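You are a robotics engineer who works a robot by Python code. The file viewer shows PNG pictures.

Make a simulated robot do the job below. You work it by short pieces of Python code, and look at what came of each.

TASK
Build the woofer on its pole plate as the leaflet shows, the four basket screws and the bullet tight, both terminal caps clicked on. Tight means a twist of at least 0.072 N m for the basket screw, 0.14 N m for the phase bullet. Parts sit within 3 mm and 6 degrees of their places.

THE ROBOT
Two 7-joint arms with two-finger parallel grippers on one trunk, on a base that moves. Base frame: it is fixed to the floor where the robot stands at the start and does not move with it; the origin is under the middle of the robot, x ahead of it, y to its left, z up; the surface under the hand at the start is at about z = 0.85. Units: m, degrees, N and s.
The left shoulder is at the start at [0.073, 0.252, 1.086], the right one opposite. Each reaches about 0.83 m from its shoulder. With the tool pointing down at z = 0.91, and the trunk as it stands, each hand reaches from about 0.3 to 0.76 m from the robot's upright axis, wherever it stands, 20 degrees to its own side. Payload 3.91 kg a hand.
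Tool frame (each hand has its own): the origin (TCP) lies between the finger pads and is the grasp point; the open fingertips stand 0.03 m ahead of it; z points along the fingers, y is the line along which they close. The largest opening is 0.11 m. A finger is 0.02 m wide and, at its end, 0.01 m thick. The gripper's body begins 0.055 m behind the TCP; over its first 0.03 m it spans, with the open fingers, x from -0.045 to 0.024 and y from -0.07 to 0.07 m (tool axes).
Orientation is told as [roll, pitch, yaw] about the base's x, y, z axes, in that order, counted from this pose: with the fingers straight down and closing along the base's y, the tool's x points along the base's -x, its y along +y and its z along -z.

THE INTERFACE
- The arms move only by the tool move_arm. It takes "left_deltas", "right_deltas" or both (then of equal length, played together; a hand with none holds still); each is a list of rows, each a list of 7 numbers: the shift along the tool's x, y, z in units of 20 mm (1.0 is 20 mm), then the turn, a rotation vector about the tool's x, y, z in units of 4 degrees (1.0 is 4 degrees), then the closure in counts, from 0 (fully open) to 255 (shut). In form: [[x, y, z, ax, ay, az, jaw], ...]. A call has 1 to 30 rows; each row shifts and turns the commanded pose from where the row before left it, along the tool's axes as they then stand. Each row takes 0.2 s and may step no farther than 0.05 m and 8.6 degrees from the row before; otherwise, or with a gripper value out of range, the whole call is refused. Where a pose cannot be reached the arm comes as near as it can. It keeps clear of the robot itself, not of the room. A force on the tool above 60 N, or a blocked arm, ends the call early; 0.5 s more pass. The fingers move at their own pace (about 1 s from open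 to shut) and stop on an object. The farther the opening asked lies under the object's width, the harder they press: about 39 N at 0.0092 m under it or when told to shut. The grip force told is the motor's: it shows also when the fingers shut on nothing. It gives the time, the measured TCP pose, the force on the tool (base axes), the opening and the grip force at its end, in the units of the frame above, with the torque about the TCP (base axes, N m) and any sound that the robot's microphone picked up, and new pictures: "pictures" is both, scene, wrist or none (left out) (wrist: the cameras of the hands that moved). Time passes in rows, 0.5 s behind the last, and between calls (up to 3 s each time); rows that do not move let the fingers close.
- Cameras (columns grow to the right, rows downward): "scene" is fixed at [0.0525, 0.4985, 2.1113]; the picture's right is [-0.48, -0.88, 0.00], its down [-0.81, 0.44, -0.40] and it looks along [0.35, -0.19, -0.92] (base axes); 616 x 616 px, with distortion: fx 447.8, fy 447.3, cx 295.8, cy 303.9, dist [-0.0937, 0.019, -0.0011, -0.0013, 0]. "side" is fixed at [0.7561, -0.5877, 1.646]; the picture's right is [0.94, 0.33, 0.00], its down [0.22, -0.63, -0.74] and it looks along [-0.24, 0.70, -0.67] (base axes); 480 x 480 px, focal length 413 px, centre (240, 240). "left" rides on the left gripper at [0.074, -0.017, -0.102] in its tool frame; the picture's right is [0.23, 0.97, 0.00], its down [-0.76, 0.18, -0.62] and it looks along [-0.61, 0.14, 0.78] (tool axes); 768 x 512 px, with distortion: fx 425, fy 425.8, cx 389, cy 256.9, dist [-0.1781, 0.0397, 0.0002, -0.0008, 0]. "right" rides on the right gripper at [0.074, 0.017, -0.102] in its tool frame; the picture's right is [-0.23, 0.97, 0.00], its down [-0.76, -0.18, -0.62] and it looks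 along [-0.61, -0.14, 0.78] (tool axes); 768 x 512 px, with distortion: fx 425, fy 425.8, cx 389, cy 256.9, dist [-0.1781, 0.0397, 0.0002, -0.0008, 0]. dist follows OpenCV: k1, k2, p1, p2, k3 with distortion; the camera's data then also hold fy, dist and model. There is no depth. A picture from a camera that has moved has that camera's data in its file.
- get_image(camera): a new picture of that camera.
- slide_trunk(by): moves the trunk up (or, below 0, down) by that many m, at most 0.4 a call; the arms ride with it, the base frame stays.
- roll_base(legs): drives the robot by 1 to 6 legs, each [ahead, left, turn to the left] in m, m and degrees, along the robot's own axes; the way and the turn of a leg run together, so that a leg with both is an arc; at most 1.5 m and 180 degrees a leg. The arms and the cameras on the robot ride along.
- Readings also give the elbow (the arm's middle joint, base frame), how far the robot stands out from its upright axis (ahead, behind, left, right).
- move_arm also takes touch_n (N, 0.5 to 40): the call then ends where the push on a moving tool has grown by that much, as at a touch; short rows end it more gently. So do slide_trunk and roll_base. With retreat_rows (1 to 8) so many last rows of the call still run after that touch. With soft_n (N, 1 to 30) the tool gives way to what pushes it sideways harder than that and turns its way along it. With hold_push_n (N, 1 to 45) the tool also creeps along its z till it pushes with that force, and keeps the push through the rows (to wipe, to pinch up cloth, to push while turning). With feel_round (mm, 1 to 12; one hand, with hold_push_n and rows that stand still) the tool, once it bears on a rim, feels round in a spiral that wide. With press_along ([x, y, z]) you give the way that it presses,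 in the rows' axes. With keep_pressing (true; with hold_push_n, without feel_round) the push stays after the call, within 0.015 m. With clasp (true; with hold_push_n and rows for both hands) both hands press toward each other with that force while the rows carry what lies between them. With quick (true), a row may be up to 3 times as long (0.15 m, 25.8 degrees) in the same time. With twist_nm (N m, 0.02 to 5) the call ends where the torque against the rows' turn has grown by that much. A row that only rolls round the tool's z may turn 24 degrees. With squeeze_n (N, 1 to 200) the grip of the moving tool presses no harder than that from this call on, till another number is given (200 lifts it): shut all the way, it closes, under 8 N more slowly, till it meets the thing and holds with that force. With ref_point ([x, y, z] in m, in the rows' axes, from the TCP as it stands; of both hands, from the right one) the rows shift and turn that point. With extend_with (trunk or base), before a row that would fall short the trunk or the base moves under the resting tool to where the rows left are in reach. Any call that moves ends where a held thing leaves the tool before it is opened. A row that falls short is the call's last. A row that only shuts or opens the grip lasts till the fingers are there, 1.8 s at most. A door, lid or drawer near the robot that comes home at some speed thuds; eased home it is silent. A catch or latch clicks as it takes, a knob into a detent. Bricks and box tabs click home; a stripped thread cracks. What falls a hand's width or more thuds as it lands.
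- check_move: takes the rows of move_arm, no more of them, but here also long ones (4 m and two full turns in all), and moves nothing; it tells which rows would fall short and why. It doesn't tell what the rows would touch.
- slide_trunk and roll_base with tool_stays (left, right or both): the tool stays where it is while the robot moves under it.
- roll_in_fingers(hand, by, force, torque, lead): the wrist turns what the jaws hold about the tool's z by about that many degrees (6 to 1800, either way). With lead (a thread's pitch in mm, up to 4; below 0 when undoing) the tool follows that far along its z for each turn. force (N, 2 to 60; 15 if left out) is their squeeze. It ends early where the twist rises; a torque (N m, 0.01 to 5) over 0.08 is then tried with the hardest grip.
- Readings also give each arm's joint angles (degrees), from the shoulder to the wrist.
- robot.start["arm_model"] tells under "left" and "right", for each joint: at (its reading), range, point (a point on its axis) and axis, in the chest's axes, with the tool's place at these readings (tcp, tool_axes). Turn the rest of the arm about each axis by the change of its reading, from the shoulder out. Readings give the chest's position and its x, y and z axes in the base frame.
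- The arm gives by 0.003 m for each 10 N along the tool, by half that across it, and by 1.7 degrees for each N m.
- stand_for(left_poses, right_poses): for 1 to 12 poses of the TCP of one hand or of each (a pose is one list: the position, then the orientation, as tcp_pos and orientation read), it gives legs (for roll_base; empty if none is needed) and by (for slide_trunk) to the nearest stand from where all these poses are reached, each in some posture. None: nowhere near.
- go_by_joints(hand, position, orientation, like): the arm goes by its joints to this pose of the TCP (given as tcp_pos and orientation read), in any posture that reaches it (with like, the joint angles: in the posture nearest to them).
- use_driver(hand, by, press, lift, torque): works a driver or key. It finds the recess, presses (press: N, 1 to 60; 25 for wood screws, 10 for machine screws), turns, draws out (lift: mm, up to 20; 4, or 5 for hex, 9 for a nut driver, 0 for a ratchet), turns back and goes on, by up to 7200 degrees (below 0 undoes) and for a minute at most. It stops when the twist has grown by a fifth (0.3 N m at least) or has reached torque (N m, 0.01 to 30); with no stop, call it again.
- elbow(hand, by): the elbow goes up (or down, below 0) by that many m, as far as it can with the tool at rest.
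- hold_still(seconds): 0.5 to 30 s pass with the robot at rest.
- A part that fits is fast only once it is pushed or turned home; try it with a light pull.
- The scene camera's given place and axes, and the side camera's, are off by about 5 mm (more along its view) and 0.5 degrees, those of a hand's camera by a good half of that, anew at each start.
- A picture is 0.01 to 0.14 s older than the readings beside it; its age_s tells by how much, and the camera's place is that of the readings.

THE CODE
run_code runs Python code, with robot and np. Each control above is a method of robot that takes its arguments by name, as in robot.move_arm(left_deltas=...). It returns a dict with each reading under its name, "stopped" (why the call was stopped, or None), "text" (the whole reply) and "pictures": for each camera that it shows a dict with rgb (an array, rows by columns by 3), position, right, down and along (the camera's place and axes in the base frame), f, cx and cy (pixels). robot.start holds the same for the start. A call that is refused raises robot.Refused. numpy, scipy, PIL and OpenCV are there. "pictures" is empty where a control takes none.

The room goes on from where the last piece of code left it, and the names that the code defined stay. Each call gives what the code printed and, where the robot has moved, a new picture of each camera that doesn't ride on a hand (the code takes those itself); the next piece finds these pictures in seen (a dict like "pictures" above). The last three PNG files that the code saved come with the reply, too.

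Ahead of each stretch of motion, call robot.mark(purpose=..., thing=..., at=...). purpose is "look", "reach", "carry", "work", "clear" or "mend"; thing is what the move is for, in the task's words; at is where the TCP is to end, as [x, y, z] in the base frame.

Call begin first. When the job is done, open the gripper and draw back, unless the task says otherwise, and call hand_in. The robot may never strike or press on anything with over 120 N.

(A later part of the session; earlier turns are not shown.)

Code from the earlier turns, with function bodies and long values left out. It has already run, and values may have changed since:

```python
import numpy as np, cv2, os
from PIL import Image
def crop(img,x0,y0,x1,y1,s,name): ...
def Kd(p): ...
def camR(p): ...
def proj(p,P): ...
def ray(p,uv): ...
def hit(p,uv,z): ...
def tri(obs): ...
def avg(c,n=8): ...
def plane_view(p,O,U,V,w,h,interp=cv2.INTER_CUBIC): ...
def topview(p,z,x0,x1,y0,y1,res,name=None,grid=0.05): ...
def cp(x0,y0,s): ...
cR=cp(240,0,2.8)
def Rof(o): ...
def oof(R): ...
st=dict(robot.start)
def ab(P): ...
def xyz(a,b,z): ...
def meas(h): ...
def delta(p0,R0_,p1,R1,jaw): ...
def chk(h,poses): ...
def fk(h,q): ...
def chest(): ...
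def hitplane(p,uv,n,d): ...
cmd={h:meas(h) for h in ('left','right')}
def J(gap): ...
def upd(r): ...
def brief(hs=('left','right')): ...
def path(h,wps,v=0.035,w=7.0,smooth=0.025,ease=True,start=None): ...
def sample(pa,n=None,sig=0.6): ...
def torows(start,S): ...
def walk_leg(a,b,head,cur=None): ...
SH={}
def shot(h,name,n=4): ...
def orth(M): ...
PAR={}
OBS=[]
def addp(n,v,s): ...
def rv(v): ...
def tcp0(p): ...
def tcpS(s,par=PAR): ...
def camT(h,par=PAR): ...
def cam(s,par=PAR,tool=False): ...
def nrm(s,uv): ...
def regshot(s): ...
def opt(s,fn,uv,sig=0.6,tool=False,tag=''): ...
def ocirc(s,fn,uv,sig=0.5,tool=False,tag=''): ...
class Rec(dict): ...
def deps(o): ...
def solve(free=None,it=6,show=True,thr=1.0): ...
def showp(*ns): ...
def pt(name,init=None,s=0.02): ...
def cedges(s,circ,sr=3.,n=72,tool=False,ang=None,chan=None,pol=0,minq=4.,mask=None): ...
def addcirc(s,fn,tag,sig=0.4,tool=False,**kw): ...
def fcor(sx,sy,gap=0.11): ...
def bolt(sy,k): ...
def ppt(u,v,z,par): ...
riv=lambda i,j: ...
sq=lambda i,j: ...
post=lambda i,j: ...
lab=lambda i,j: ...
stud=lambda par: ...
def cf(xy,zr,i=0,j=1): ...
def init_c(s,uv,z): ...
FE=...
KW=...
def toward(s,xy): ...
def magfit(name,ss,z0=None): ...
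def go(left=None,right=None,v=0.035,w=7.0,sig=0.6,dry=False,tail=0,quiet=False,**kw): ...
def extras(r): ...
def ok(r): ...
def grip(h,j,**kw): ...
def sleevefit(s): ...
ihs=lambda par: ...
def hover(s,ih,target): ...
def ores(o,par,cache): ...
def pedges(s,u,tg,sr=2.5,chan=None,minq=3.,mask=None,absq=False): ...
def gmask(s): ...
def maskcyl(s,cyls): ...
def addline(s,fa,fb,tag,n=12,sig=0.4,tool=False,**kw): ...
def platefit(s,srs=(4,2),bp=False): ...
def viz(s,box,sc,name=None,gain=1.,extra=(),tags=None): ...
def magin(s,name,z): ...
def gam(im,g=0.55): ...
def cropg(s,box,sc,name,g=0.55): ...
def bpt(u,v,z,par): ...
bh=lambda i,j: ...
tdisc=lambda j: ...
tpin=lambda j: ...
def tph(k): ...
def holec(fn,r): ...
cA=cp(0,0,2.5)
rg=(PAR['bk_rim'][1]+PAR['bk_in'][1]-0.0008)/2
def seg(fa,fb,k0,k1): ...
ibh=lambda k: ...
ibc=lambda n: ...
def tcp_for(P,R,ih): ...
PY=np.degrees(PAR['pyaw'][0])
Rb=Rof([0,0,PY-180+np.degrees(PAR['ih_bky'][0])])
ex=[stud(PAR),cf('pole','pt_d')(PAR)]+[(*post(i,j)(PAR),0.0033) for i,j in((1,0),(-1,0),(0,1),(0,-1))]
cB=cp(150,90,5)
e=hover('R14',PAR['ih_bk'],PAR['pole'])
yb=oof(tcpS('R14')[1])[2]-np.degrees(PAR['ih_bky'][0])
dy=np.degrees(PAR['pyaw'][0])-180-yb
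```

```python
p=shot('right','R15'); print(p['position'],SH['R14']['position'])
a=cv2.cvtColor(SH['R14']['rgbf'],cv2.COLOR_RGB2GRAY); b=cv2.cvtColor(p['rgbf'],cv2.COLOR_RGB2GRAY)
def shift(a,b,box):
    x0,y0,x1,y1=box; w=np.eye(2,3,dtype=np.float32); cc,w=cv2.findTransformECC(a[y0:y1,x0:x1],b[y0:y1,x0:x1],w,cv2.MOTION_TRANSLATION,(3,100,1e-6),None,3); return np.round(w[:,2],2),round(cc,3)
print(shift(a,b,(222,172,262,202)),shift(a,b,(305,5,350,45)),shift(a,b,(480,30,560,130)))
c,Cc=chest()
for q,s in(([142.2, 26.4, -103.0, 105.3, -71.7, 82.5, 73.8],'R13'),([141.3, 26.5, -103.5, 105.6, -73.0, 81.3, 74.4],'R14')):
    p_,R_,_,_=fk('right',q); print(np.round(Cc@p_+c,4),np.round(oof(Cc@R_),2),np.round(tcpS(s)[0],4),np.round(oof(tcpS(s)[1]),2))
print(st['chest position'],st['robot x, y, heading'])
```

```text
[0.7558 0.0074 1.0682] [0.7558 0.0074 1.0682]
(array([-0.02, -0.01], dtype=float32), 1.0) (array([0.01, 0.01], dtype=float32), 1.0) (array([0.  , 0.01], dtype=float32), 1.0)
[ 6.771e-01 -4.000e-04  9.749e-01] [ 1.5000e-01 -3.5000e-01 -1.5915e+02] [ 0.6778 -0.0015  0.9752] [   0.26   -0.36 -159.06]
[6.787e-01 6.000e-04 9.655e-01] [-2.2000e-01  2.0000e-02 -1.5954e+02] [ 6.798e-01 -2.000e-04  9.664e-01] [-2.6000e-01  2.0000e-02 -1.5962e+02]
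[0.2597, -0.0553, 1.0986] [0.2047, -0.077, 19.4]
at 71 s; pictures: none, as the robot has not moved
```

```python
def bkfit(s):
    regshot(s)
    for sr in(4,2):
        addcirc(s,FE['spider_o'][0],'spider_o',sr=sr,n=60,**KW['spider_o'])
        addline(s,*seg(sq(1,-1),sq(1,1),0.05,0.25),'sqa',n=8,sr=sr,chan=[.7,-1,.7]); addline(s,*seg(sq(1,-1),sq(-1,-1),0.0,0.25),'sqb',n=8,sr=sr,chan=[.4,0,.7])
        addcirc(s,FE['ptop'][0],'ptop',sr=sr,n=36,chan=[-.6,-.6,-.6],sig=0.25)
        solve(free=['shot_'+s],it=3,show=sr==2)
    e=hover(s,PAR['ih_bk'],PAR['pole']); yb=oof(tcpS(s)[1])[2]-np.degrees(PAR['ih_bky'][0]); dy=np.degrees(PAR['pyaw'][0])-180-yb; print('yaw error',round(dy,2)); return e,dy
cmd['right']=tcpS('R14'); t,R=cmd['right']; P=t+R@PAR['ih_bk']; R2=rv([0,0,np.radians(dy*0.7)])@R
r=go(right=[(tcp_for(P+[*(e*0.8),-0.001],R2,PAR['ih_bk']),R2,None,0.002)],sig=0.2,touch_n=4)
shot('right','R15'); e,dy=bkfit('R15')
```

```text
right ab [ 0.6389 -0.2286] [0.6786, 0.0002, 0.9649] [-0.3, 0.1, -159.7] F [-0.5, -0.1, -2.1] T [-0.15, -0.08, -0.01] gap 0.0194 grip 39.1 err [-0.2  0.9 -0.5] q [141.2, 26.6, -103.6, 105.9, -73.2, 81.1, 74.7]
part at [0.6533 0.0678 0.9014] needs [-0.64 -0.25] tool [-2.4000e-01  7.0000e-02 -1.5962e+02]
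yaw error 0.32
at 71 s; pictures: scene, side
```

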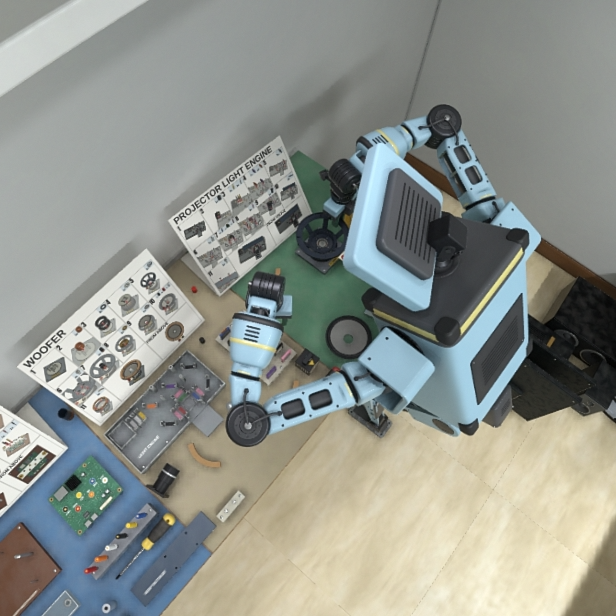

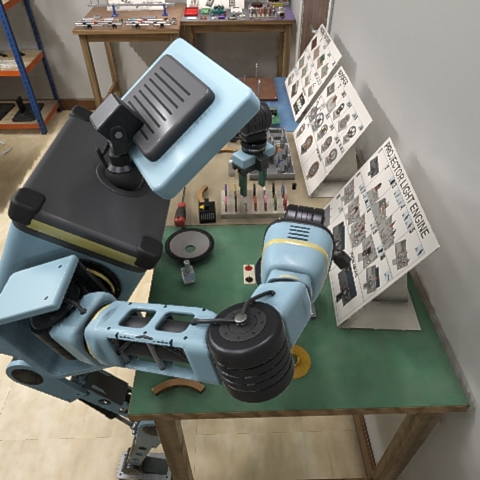

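```python
cmd['right']=tcpS('R15'); t,R=cmd['right']; P=t+R@PAR['ih_bk']; R2=rv([0,0,np.radians(dy*0.7)])@R
r=go(right=[(tcp_for(P+[*e,-0.0004],R2,PAR['ih_bk']),R2,None,0.001),(tcp_for(P+[*e,-0.0055],R2,PAR['ih_bk']),R2,None,0.0012)],sig=0.2,touch_n=4)
shot('right','R16'); e,dy=bkfit('R16')
ex=[(*post(i,j)(PAR),0.0021) for i,j in((1,0),(-1,0),(0,1),(0,-1))]
Image.fromarray(gam(viz('R16',(170,115,330,255),6,extra=ex,tags=[]),0.7)).save('a.png')
```

```text
STOPPED: stopped in row 6 (right hand): the force on the tool changed by as much as was asked; the commanded pose now lies on the row's line, as far along as the tool got 
TEXT: ["stopped in row 6 (right hand): the force on the tool changed by as much as was asked; the commanded pose now lies on the row's line, as far along as the tool got"]
right ab [ 0.6385 -0.2284] [0.6781, 0.0002, 0.9631] [-0.4, 0.1, -159.1] F [-1.3, -0.1, -1.7] T [-0.09, -0.03, -0.02] gap 0.0194 grip 38.7 err [0. 0. 0.] q [140.9, 26.7, -103.6, 106.1, -73.5, 81.0, 74.3]
part at [0.6522 0.0672 0.8989] needs [0.41 0.44] tool [-2.8000e-01 -1.0000e-02 -1.5911e+02]
yaw error -0.19
at 73 s; pictures: scene, side, a.png
```

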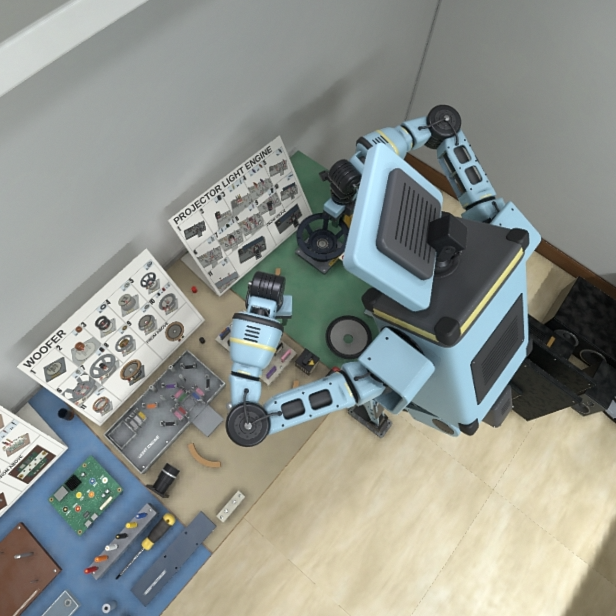

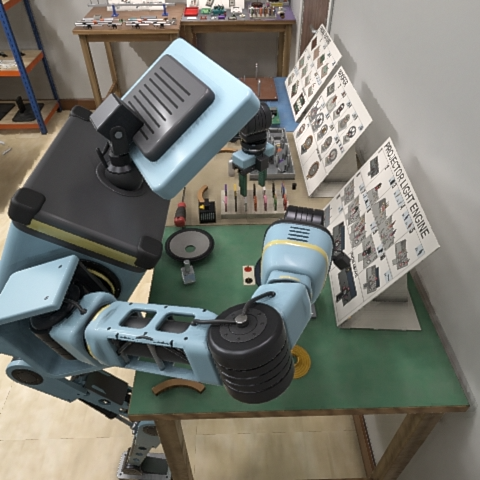

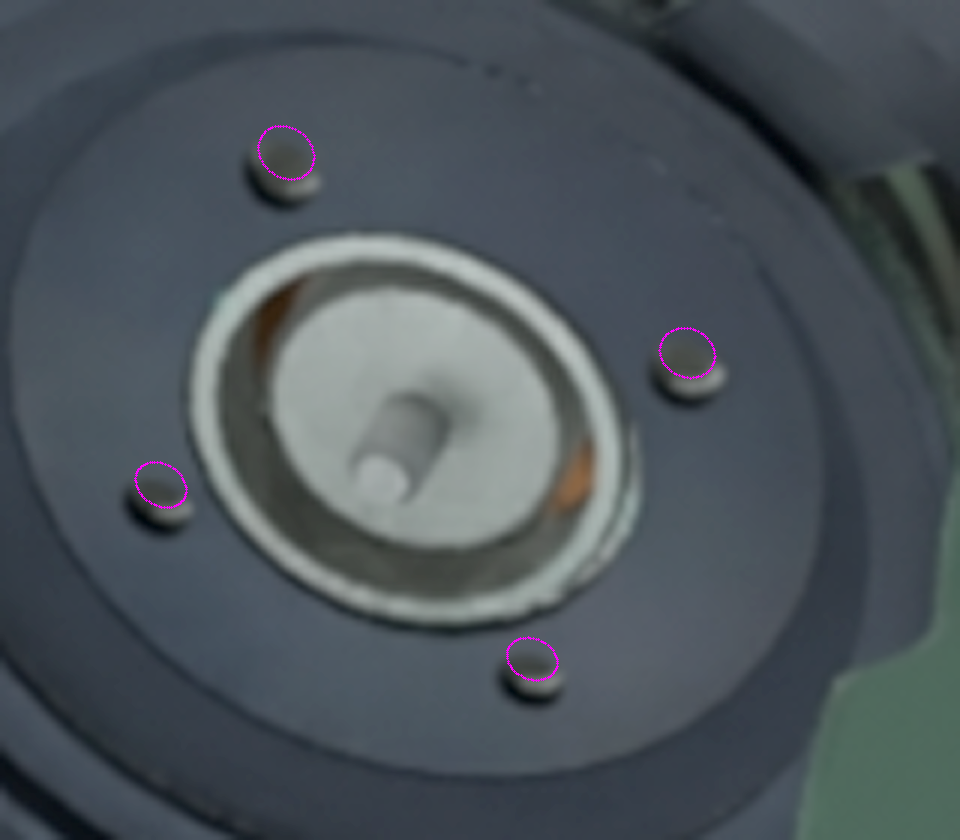

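```python
cmd['right']=tcpS('R16'); t,R=cmd['right']
r=go(right=[(t+[*(e*1.1),-0.0002],R,None,0.001)],sig=0.2)
shot('right','R17'); e,dy=bkfit('R17')
ex=[(*post(i,j)(PAR),0.0021) for i,j in((1,0),(-1,0),(0,1),(0,-1))]
Image.fromarray(gam(viz('R17',(170,115,330,255),5,extra=ex,tags=[]),0.7)).save('a.png')
```

```text
right ab [ 0.6386 -0.229 ] [0.6784, -0.0003, 0.9621] [-0.5, 0.0, -159.0] F [-0.4, 0.2, -0.9] T [-0.02, 0.0, 0.05] gap 0.0194 grip 38.8 err [-0.5  0.4 -0.4] q [140.8, 26.6, -103.5, 105.8, -73.4, 81.0, 74.1]
part at [0.6525 0.068  0.8988] needs [ 0.18 -0.36] tool [-3.2000e-01 -2.0000e-02 -1.5901e+02]
yaw error -0.3
at 74 s; pictures: scene, side, a.png
```

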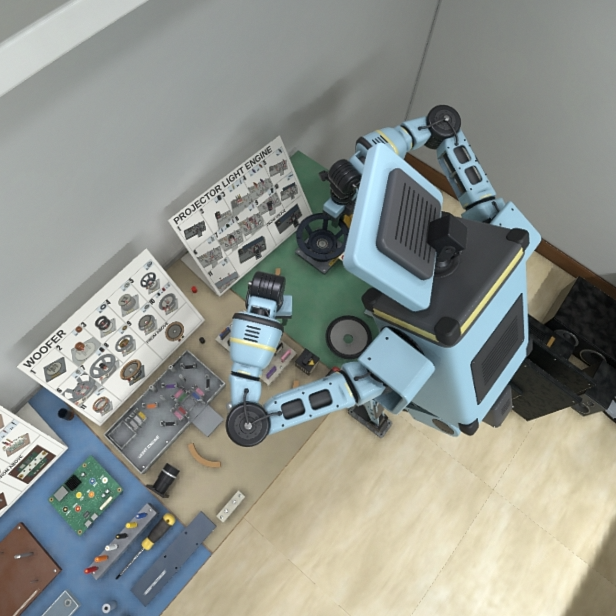

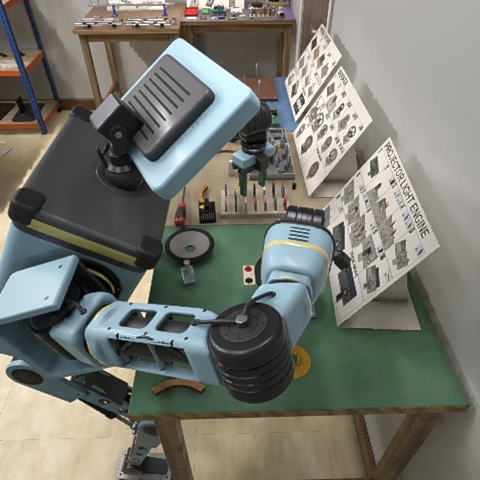

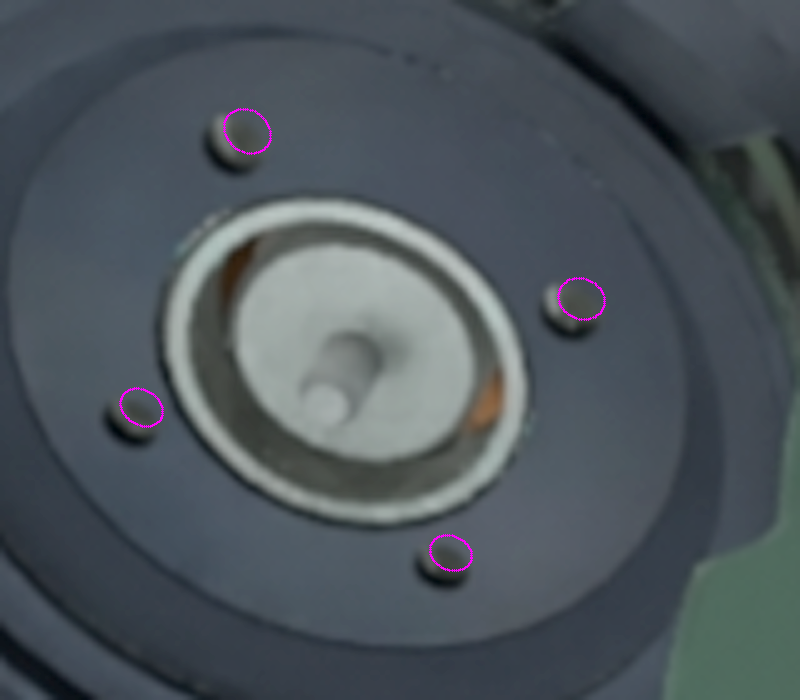

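```python
c9=cp(355,15,5); regshot('R9')
for k,uv in zip(('s1','s2','s3','s4'),[(229,229),(283,475),(330,698),(372,895)]): opt('R9',pt(k),c9(*uv),0.5,tag=k)
addcirc('R9',FE['spider_o'][0],'spider_o',sr=3,n=60,**KW['spider_o'])
bl=[pt(f'bl{i}',hit(cam('R9'),c9(*uv),0.863)[0]) for i,uv in enumerate([(80,114),(319,57),(483,938),(292,978)])]
for f,uv in zip(bl,[(80,114),(319,57),(483,938),(292,978)]): opt('R9',f,c9(*uv),0.5,tag='bl')
for f,uv in zip(bl,[(606,400),(641,458),(388,605),(347,550)]): opt('R0',f,cR(*uv),0.6,tag='bl')
solve(it=3,thr=1.6); showp('s1','s2','s3','s4','bl0','bl1','bl2','bl3'); print(ab(np.array([PAR[k] for k in('s1','s2','s3','s4')])))
t=cmd['right'][0].copy()
robot.mark(purpose='clear',thing='basket',at=[float(t[0]),float(t[1]),1.0])
r=grip('right',J(0.03)); shot('right','R18')
DX=0.0045
R1_=Rof([0,0,PY-180]); S=PAR['s1'].copy(); T=tcp_for([S[0],S[1],0],R1_,[DX,0,0])
robot.mark(purpose='reach',thing='first basket screw',at=[float(T[0]),float(T[1]),0.896])
W=[([t[0],t[1],1.0],None,J(0.03),0.02),(xyz(0.56,-0.31,0.995),R1_,J(0.02)),(T+[0,0,0.96],R1_,J(0.018)),(T+[0,0,0.912],None,None,0.015)]
if go(right=W,dry=True): r=go(right=W)
shot('right','R19'); regshot('R19')
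Image.fromarray(np.hstack([gam(viz('R18',(170,115,330,255),4,tags=[]),0.7),viz('R19',(310,60,490,200),4,extra=[PAR[k] for k in('s1','s2','s3','s4')])])).save('a.png')
```

```text
resid R0 plate 1.63 [-1.3 -1.9]
s1 [ 597.5 -125.4  868.6] +- [0.3 0.3 0.9]
s2 [ 606.8 -149.8  868.9] +- [0.4 0.4 0.9]
s3 [ 615.8 -174.4  868.8] +- [0.4 0.5 0.9]
s4 [ 625.  -198.6  869.1] +- [0.4 0.5 0.9]
bl0 [ 581.5 -117.3  861.8] +- [0.3 0.3 1.3]
bl1 [ 604.3 -108.6  862.7] +- [0.4 0.3 1.4]
bl2 [ 640.5 -205.3  864.7] +- [0.6 0.7 1.4]
bl3 [ 618.3 -215.5  861.6] +- [0.5 0.7 1.3]
[[ 0.5203  0.5207  0.521   0.5214]
 [-0.3195 -0.3455 -0.3718 -0.3977]]
right ab [ 0.6387 -0.2288] [0.6784, -0.0001, 0.9621] [-0.5, 0.0, -159.0] F [-0.4, 0.6, 0.5] T [-0.02, -0.01, 0.01] gap 0.0301 grip 0.1 err [-0.5  0.6 -0.4] q [140.8, 26.6, -103.5, 105.8, -73.4, 81.0, 74.1]
13 rows: every row is in reach
right ab [ 0.5152 -0.3211] [0.5933, -0.1286, 0.9118] [0.3, 0.2, -159.5] F [0.2, 1.1, -1.0] T [-0.01, -0.02, -0.04] gap 0.0185 grip 0.0 err [-0.  -1.6 -0.2] q [140.4, 47.2, -108.2, 138.8, -83.8, 78.0, 87.5]
at 78 s; pictures: scene, side, a.png
```

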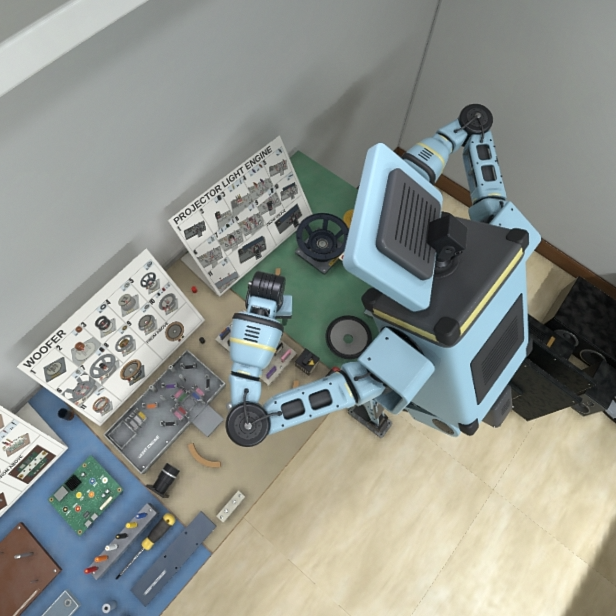

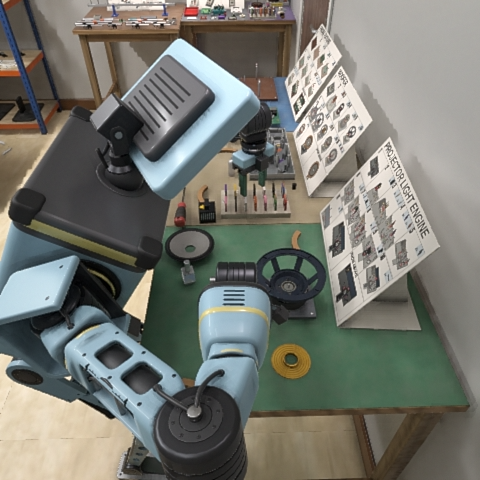

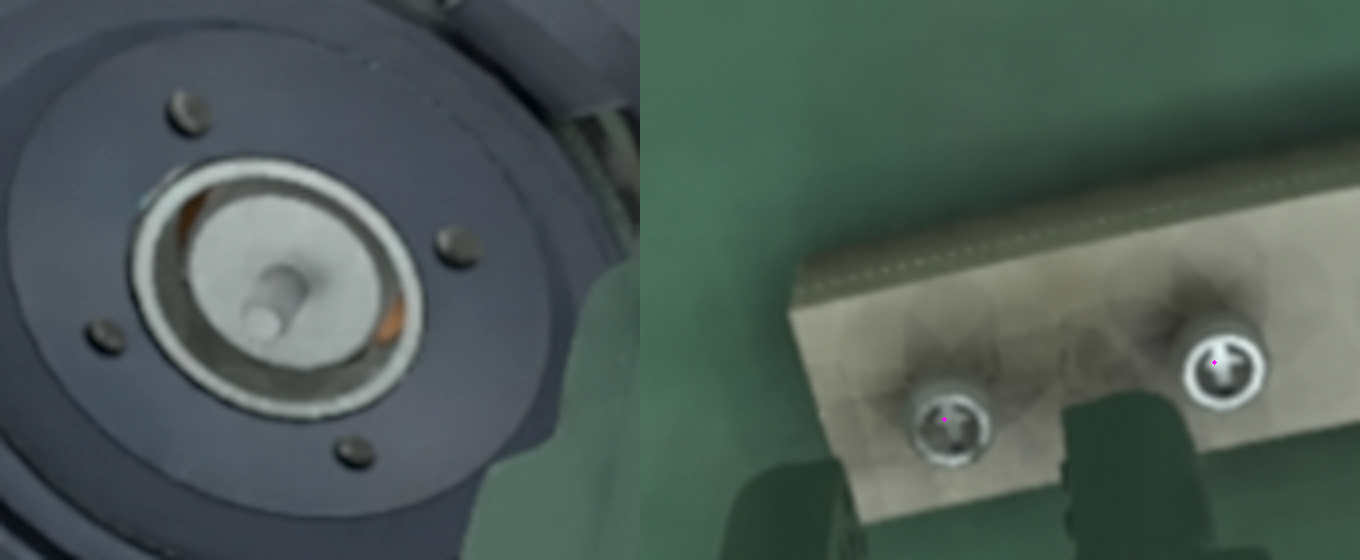

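```python
cC=lambda X,Y:cp(310,60,4)(X-640,Y)
addp('sh',[0.870,0.004],[0.003,0.0005])
sxy=lambda k:(lambda par:np.array([par[k][0],par[k][1],par['sh'][0]]))
OBS[:]=[o for o in OBS if not(o['s']=='R9' and o['tag'] in('s1','s2','s3','s4'))]
for k,uv in zip(('s1','s2','s3','s4'),[(229,231),(283,477),(330,699),(372,897)]): opt('R9',sxy(k),c9(*uv),0.5,tag=k)
opt('R19',sxy('s1'),cC(951,430),0.4,tag='s1'); opt('R19',sxy('s2'),cC(1224,371),0.4,tag='s2')
opt('R19',bl[1],cC(789,311),0.5,tag='bl'); opt('R19',bl[0],cC(861,526),0.5,tag='bl')
solve(it=3,show=False)
for k in('s1','s2'):
    a=toward('R19',PAR[k]); addcirc('R19',lambda par,k=k:(par[k][0],par[k][1],par['sh'][0],par['sh'][1]),k+'c',sr=2,n=16,ang=(a+80,a+280))
solve(it=3,thr=1.6); showp('s1','s2','sh','bl0','bl1','shot_R19')
e=hover('R19',[DX,0,0.03],PAR['s1']); Image.fromarray(gam(viz('R19',(360,115,480,195),10),0.8)).save('a.png')
```

```text
resid R0 plate 1.64 [-1.3 -1.9]
s1 [ 597.4 -125.3  868.5] +- [0.3 0.2 0.8]
s2 [ 606.7 -149.7  868.5] +- [0.3 0.3 0.8]
sh [870.6   3.8] +- [0.7 0.1]
bl0 [ 581.4 -117.7  862.3] +- [0.3 0.3 0.8]
bl1 [ 604.3 -108.8  862.7] +- [0.3 0.3 0.8]
shot_R19 [ 0.   0.8 -0.   0.1 -0.  -0.1] +- [0.4 0.3 0.5 1.  1.  1. ]
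part at [ 0.5978 -0.1262  0.8818] needs [-0.44  0.92] tool [   0.21    0.22 -159.46]
at 78 s; pictures: a.png
```

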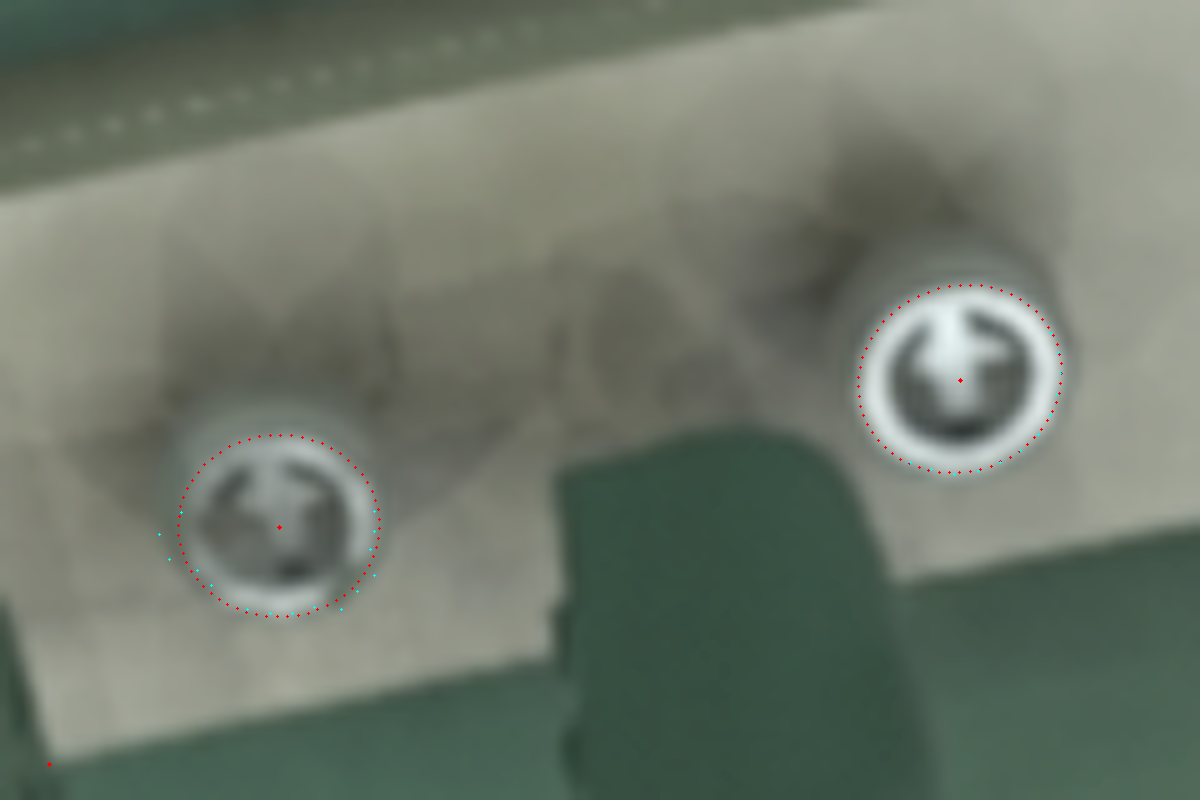

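```python
cmd['right']=tcpS('R19'); S=PAR['s1'].copy(); T=tcp_for([S[0],S[1],0],R1_,[DX,0,0])
r=go(right=[(T+[0,0,0.8958],R1_,J(0.015),0.006)],sig=0.3)
r=grip('right',255,squeeze_n=25); shot('right','R20')
HOLE={0:(1,0),1:(0,1),2:(-1,0),3:(0,-1)}
H=post(*HOLE[0])(PAR); T2=tcp_for([H[0],H[1],0],R1_,[DX,0,0])
robot.mark(purpose='carry',thing='first basket screw',at=[float(T2[0]),float(T2[1]),0.935])
W=[(T+[0,0,0.912],None,None,0.007),(T+[0,0,0.975],None,None,0.03),(T*0.7+T2*0.3+[0,0,1.005],None),(T2+[0,0,1.003],None),(T2+[0,0,0.952],None,None,0.02)]
if go(right=W,dry=True): r=go(right=W,v=0.03)
shot('right','R21'); regshot('R21')
ex=[(*post(i,j)(PAR)[:2],0.8987,0.0027) for i,j in HOLE.values()]+[stud(PAR)]
Image.fromarray(np.hstack([gam(viz('R20',(340,110,450,220),5,tags=[]),0.7),gam(viz('R21',(310,70,493,253),3,extra=ex),0.7)[:549].repeat(1,0) if False else cv2.resize(gam(viz('R21',(310,70,490,250),4,extra=ex),0.7),(550,550))])).save('a.png')
Image.fromarray(gam(viz('R21',(310,70,490,250),6,extra=ex),0.7)).save('b.png')
```

```text
right ab [ 0.5151 -0.3185] [0.5923, -0.1262, 0.8953] [-0.2, -0.1, -159.2] F [0.3, 0.3, 0.6] T [0.0, 0.01, 0.02] gap 0.015 grip 0.1 err [-0.9  0.7 -0.5] q [139.0, 46.5, -110.4, 138.5, -86.5, 76.0, 87.7]
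right ab [ 0.5151 -0.3185] [0.5923, -0.1262, 0.8954] [-0.2, -0.1, -159.2] F [-0.2, 0.2, 0.2] T [0.02, 0.0, 0.0] gap 0.0078 grip 23.2 err [-0.9  0.7 -0.4] q [139.0, 46.6, -110.4, 138.5, -86.5, 76.0, 87.7]
16 rows: every row is in reach
right ab [ 0.6545 -0.1535] [0.6679, 0.0761, 0.9515] [-0.2, -0.2, -159.2] F [-0.1, 0.1, 0.3] T [0.01, -0.02, 0.0] gap 0.0078 grip 23.4 err [-2.2  1.8 -0.5] q [138.4, 13.5, -103.1, 94.1, -72.8, 80.3, 75.6]
at 84 s; pictures: scene, side, a.png, b.png
```

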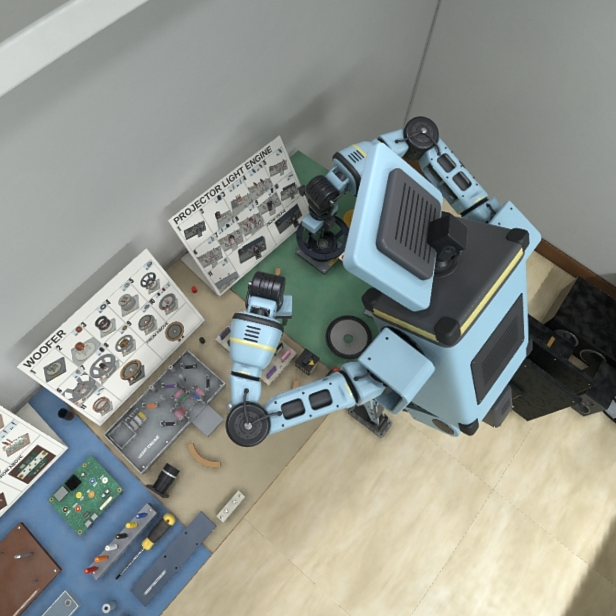

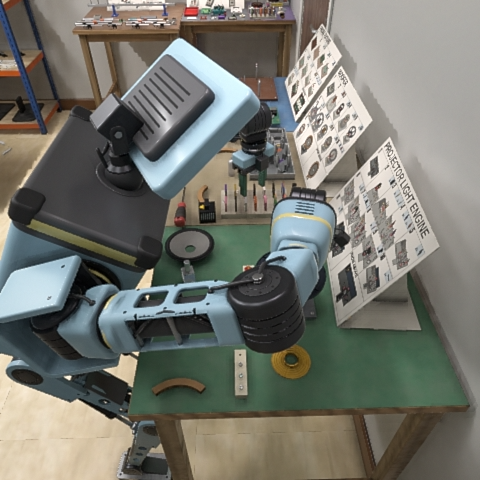

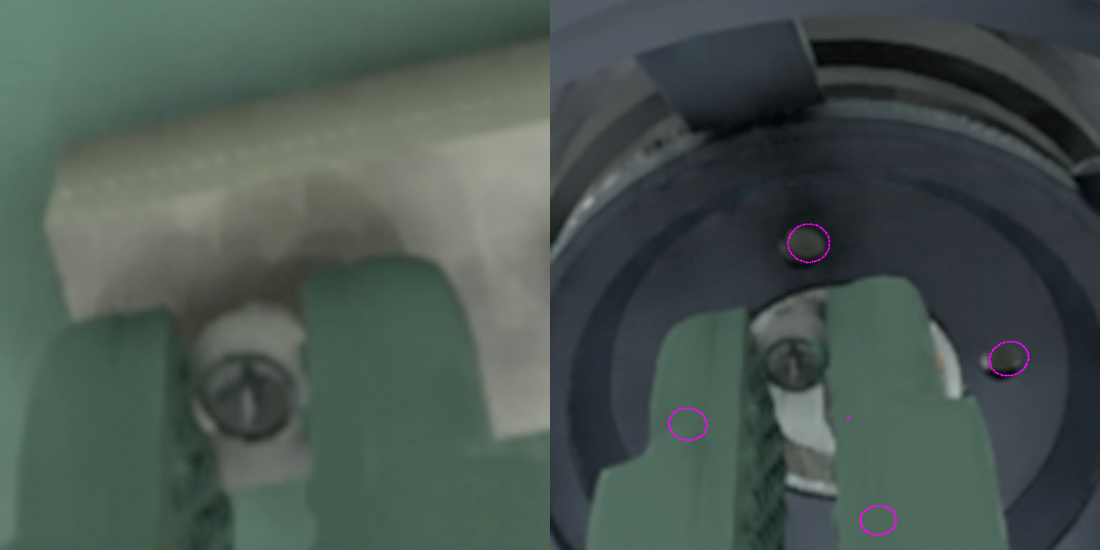

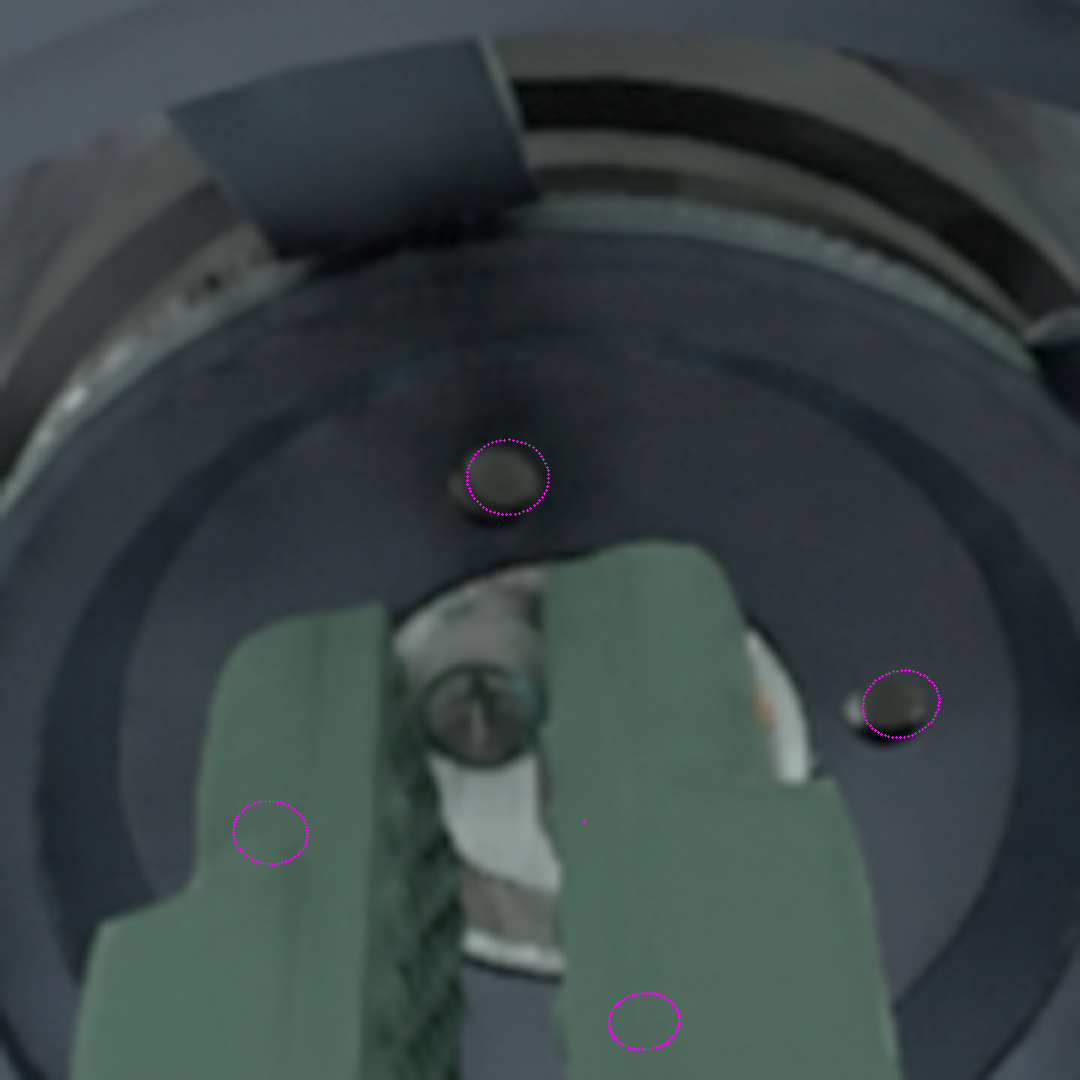

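```python
t,R=tcpS('R17'); P=t+R@PAR['ih_bk']
addp('wb',[P[0],P[1],0.8987],[.0003,.0003,.0004]); addp('wby',PAR['pyaw'][0]+np.radians(0.3),0.005)
wbh=lambda k:(lambda par:np.array([par['wb'][0]+par['bk_hole'][1]*np.cos(par['wby'][0]+k*np.pi/2),par['wb'][1]+par['bk_hole'][1]*np.sin(par['wby'][0]+k*np.pi/2),par['wb'][2]]))
wbc=lambda n:(lambda par:(par['wb'][0],par['wb'][1],par['wb'][2]+par[n][0]-par['bk_hole'][0],par[n][1]))
addp('collar',[0.8987,0.0168,0.0149],[.0005,.0005,.0005]); addp('tpw',[0.8966],[.0004])
def wbfit(s,srs=(4,2),extra_mask=(),show=True):
    regshot(s)
    for sr in srs:
        a=toward(s,PAR['wb']); ns=[]
        ns.append(addcirc(s,wbc('bk_in'),'wbin',sr=sr,n=60,chan=[0,-1,0.3],minq=4))
        ns.append(addcirc(s,wbc('bk_rim'),'wbrim',sr=sr,n=60,ang=(a+75,a+285),chan=[0,1,-0.3],minq=5))
        ns.append(addcirc(s,wbc('bk_floor'),'wbfl',sr=min(sr,2.5),n=40,ang=(a+70,a+290),minq=1.0,sig=0.6))
        ns.append(addcirc(s,cf('pole','collar'),'collar',sr=min(sr,2.5),n=30,ang=(a+70,a+290),chan=[-.6,-.6,-.6],minq=10))
        solve(free=['shot_'+s],it=3,show=show and sr==srs[-1])
    if show: print('edge points',ns)
bkfit('R18'); wbfit('R18',srs=(2,))
cE=cp(170,115,4)
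for k,uv in zip((0,3,2,1),[(188,112),(457,247),(354,452),(104,336)]): opt('R18',wbh(k),cE(*uv),0.5,tag='wbh')
cF=cp(310,70,6); opt('R21',wbh(0),cF(495,485),0.5,tag='wbh'); opt('R21',wbh(3),cF(888,712),0.5,tag='wbh')
wbfit('R21'); solve(it=3,thr=1.3); showp('wb','wby','collar','bk_floor','bk_in','bk_rim','shot_R21','pole')
def headin(s,uv,z):
    P=hit(cam(s,tool=True),uv,z)[0]; return P
t,R=tcpS('R19'); zs=0.8956-PAR['sh'][0]; IH=headin('R21',cF(480,716),zs); print('head in tool',np.round(IH*1000,2))
e=hover('R21',[IH[0],IH[1],zs+0.012],post(1,0)(PAR)); Image.fromarray(gam(viz('R21',(100,0,700,340),2),0.7)).save('a.png')
```

```text
part at [0.6525 0.0682 0.8989] needs [ 0.19 -0.6 ] tool [-3.4000e-01  1.0000e-02 -1.5901e+02]
yaw error -0.18
  resid R18 wbin 1.98 31
edge points [31, 21, 31, 30]
  resid R21 wbin 1.22 22
edge points [22, 17, 11, 5]
  resid R0 plate 1.62 [-1.3 -1.9]
  resid R0 plate 1.45 [1.6 1.3]
  resid L0 bk_in 1.48 5
  resid R0 bk_rim 1.43 14
wb [652.8  67.9 898.9] +- [0.2 0.1 0.3]
wby [367.4] +- [3.2]
collar [899.1  16.8  14.9] +- [0.3 0.1 0.5]
bk_floor [851.1  32. ] +- [0.5 0.1]
bk_in [891.5  63.5] +- [0.4 0.1]
bk_rim [898.9  82.4] +- [0.4 0.1]
shot_R21 [ 0.3 -0.5 -0.1  0.3 -0.1  0.1] +- [0.2 0.2 0.2 0.9 0.9 1. ]
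pole [652.6  67.7] +- [0.1 0.1]
head in tool [ 3.93 -0.35 25.3 ]
part at [0.6719 0.0769 0.914 ] needs [ 2.29 -0.99] tool [-1.9000e-01 -1.4000e-01 -1.5919e+02]
at 84 s; pictures: a.png
```

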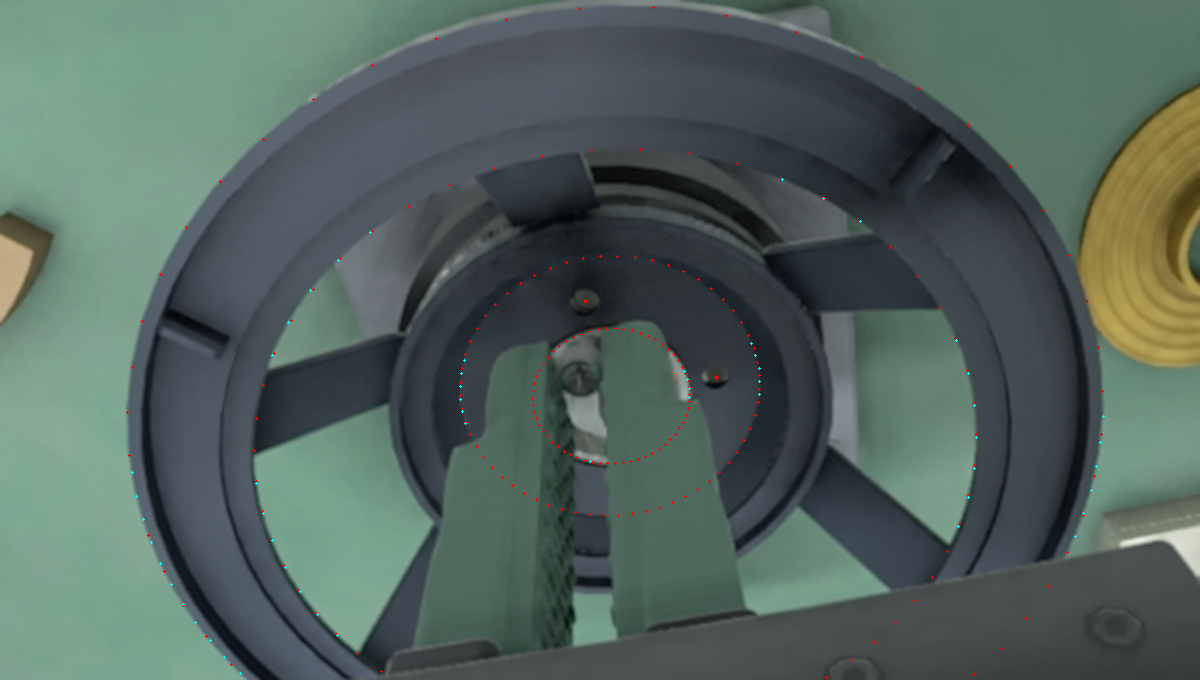

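```python
def wbfit(s,srs=(4,2),show=True):
    regshot(s)
    for sr in srs:
        a=toward(s,PAR['wb']); ns=[]
        ns.append(addcirc(s,wbc('bk_in'),'wbin',sr=sr,n=30,ang=(a-75,a+75),chan=[0,-1,0.3],minq=4))
        ns.append(addcirc(s,lambda par:(*wbc('bk_in')(par)[:2],wbc('bk_in')(par)[2]-0.002,par['bk_in'][1]),'wbin2',sr=sr,n=30,ang=(a+105,a+255),chan=[0,-1,0.3],minq=4))
        ns.append(addcirc(s,wbc('bk_rim'),'wbrim',sr=sr,n=60,ang=(a+75,a+285),chan=[0,1,-0.3],minq=5))
        ns.append(addcirc(s,wbc('bk_floor'),'wbfl',sr=min(sr,2.5),n=40,ang=(a+60,a+300),minq=1.0,sig=0.6))
        ns.append(addcirc(s,cf('pole','collar'),'collar',sr=min(sr,2.5),n=30,ang=(a+70,a+290),chan=[-.6,-.6,-.6],minq=10))
        solve(free=['shot_'+s],it=3,show=show and sr==srs[-1])
    if show: print('edge points',ns)
OBS[:]=[o for o in OBS if not(o['tag'] in('bk_in','bk_rim') and o['s'] in('L0','R0','D0'))]
PAR['bk_in'][0]+=0.001
for s in('R18','R21'): wbfit(s,srs=(2,),show=False)
solve(it=3,thr=1.5); showp('wb','bk_in','bk_rim','bk_hole','shot_R21')
TIP=np.array([IH[0],IH[1],zs+0.012]); e=hover('R21',TIP,post(1,0)(PAR))
cmd['right']=tcpS('R21'); t,R=cmd['right']; P=t+R@TIP
r=go(right=[(t+[*e,-0.004],R,None,0.003),(t+[*e,0.9015-P[2]],R,None,0.003)],sig=0.3,touch_n=2.5)
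shot('right','R22'); wbfit('R22'); e=hover('R22',TIP,post(1,0)(PAR))
Image.fromarray(gam(viz('R22',(350,115,450,215),9,extra=[(*wbh(0)(PAR),0.0027),((*TIP,0.002),1)],tags=[]),0.6)).save('a.png')
```

```text
resid R0 plate 1.67 [-1.4 -1.9]
wb [652.6  68.  898.9] +- [0.2 0.1 0.3]
bk_in [892.9  63.7] +- [0.4 0.1]
bk_rim [898.7  82.7] +- [0.4 0.2]
bk_hole [851.2  23.1] +- [0.4 0.1]
shot_R21 [ 0.4 -0.4 -0.   0.7 -0.1  0.1] +- [0.2 0.2 0.2 0.9 0.9 1. ]
part at [0.672 0.077 0.914] needs [ 2.22 -1.04] tool [-2.1000e-01 -1.3000e-01 -1.5919e+02]
right ab [ 0.6562 -0.1551] [0.6701, 0.0752, 0.9397] [-0.2, -0.1, -159.2] F [0.3, -0.2, 0.6] T [-0.01, -0.02, 0.02] gap 0.0078 grip 23.1 err [-0.7  1.1  0.9] q [137.3, 13.6, -103.9, 94.2, -74.0, 79.2, 75.5]
edge points [14, 1, 11, 8, 1]
part at [0.6745 0.0759 0.9012] needs [-0.24  0.07] tool [-2.200e-01 -1.000e-01 -1.592e+02]
at 85 s; pictures: scene, side, a.png
```

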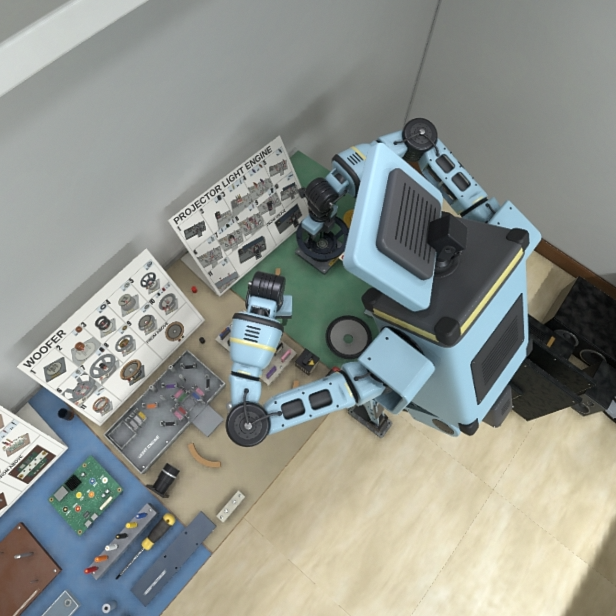

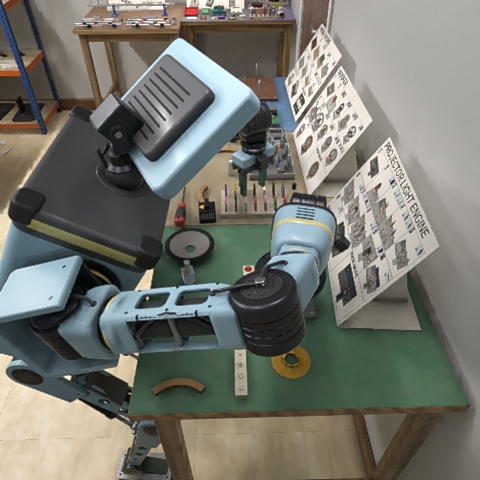

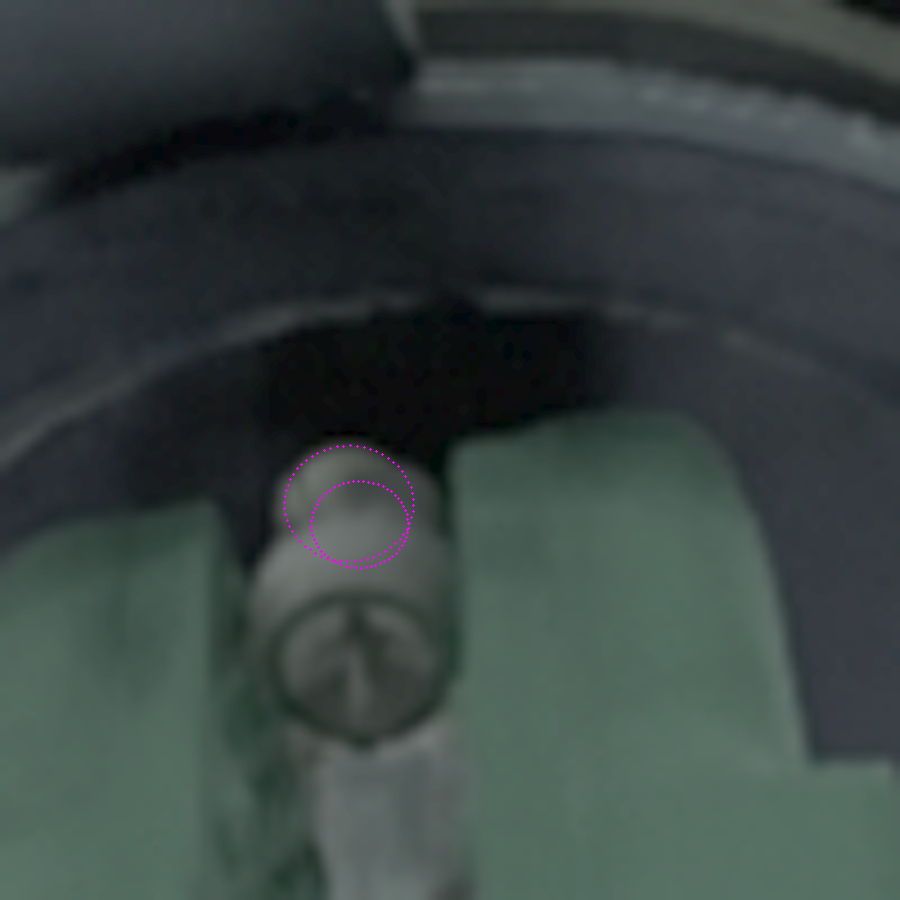

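```python
cmd['right']=tcpS('R22'); t,R=cmd['right']; z0=t[2]
r=go(right=[(t+[*(e*0.5),-0.0105],R,None,0.0012)],sig=0.2,touch_n=3)
shot('right','R23'); wbfit('R23'); e=hover('R23',TIP,post(1,0)(PAR)); print('sank',z0-tcpS('R23')[0][2])
Image.fromarray(gam(viz('R23',(350,115,450,215),8,extra=[(*wbh(0)(PAR),0.0027),((*IH,0.0038),1)],tags=[]),0.6)).save('a.png')
```

```text
STOPPED: stopped in row 6 (right hand): the force on the tool changed by as much as was asked; the commanded pose now lies on the row's line, as far along as the tool got 
TEXT: ["stopped in row 6 (right hand): the force on the tool changed by as much as was asked; the commanded pose now lies on the row's line, as far along as the tool got"]
right ab [ 0.656  -0.1558] [0.6701, 0.0744, 0.9371] [-0.2, -0.1, -159.2] F [0.0, 0.4, -0.1] T [0.02, -0.04, -0.01] gap 0.0078 grip 23.3 err [0. 0. 0.] q [137.0, 13.6, -104.0, 94.2, -74.4, 79.0, 75.6]
edge points [14, 1, 9, 7, 1]
part at [0.6749 0.0759 0.8982] needs [-0.66  0.09] tool [-2.0000e-01 -6.0000e-02 -1.5919e+02]
sank 0.0030189024954150323
at 87 s; pictures: scene, side, a.png
```

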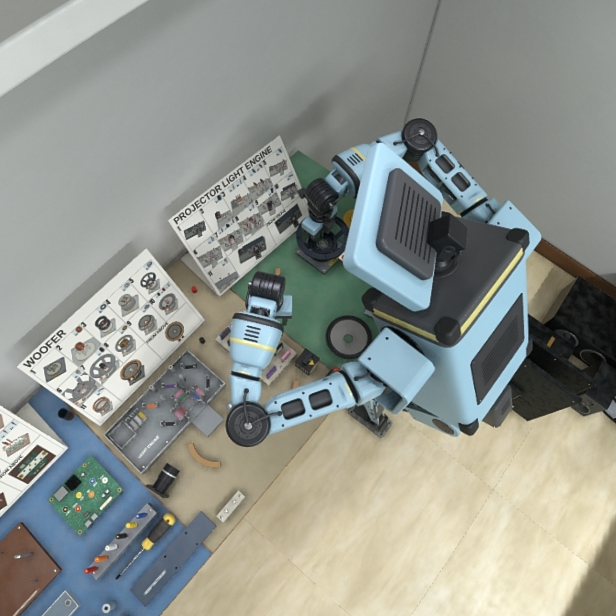

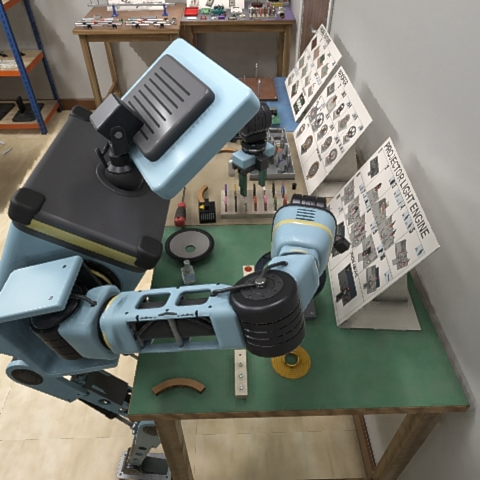

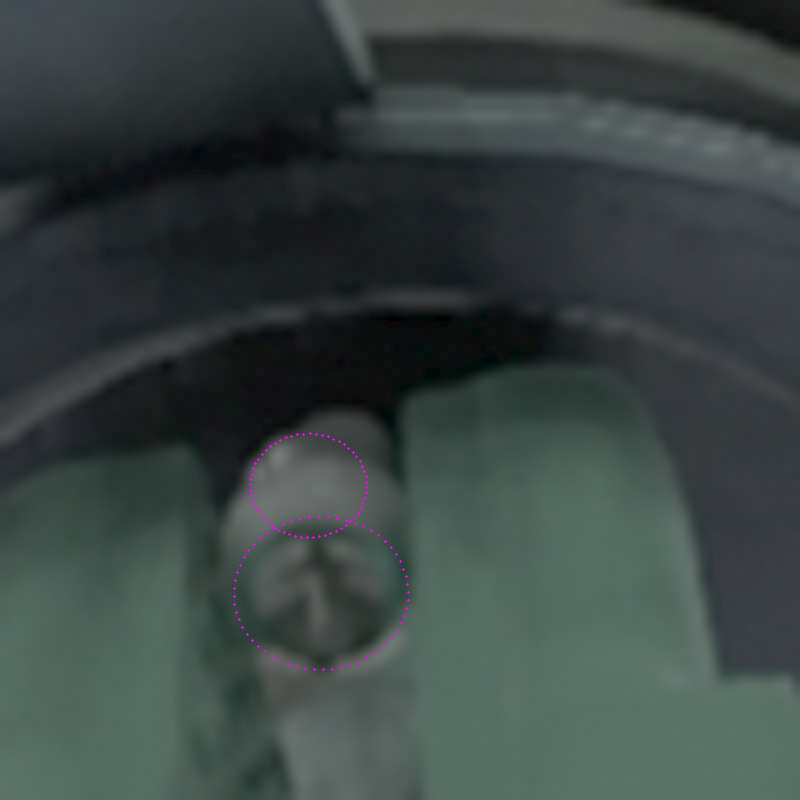

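```python
shot('right','R23b',16)
def stretch(s,box,sc,lo=None,hi=None):
    x0,y0,x1,y1=box; im=cv2.resize(SH[s]['rgbf'][y0:y1,x0:x1],None,fx=sc,fy=sc,interpolation=cv2.INTER_LANCZOS4); lo=np.percentile(im,1) if lo is None else lo; hi=np.percentile(im,97) if hi is None else hi
    return (np.clip((im-lo)/(hi-lo),0,1)**0.8*255).astype(np.uint8)
box=(372,155,412,205)
Image.fromarray(np.hstack([stretch(s,box,10) for s in('R20','R21','R22','R23b')])).save('a.png')
q=cam('R23',tool=True)
print(proj(q,[[IH[0],IH[1],zs+d] for d in(0,0.004,0.012,0.014)]))
```

```text
[[389.59065613 188.7512931 ]
 [389.53612018 183.19273112]
 [389.43339581 172.77792134]
 [389.40895384 170.31045775]]
at 87 s; pictures: a.png
```

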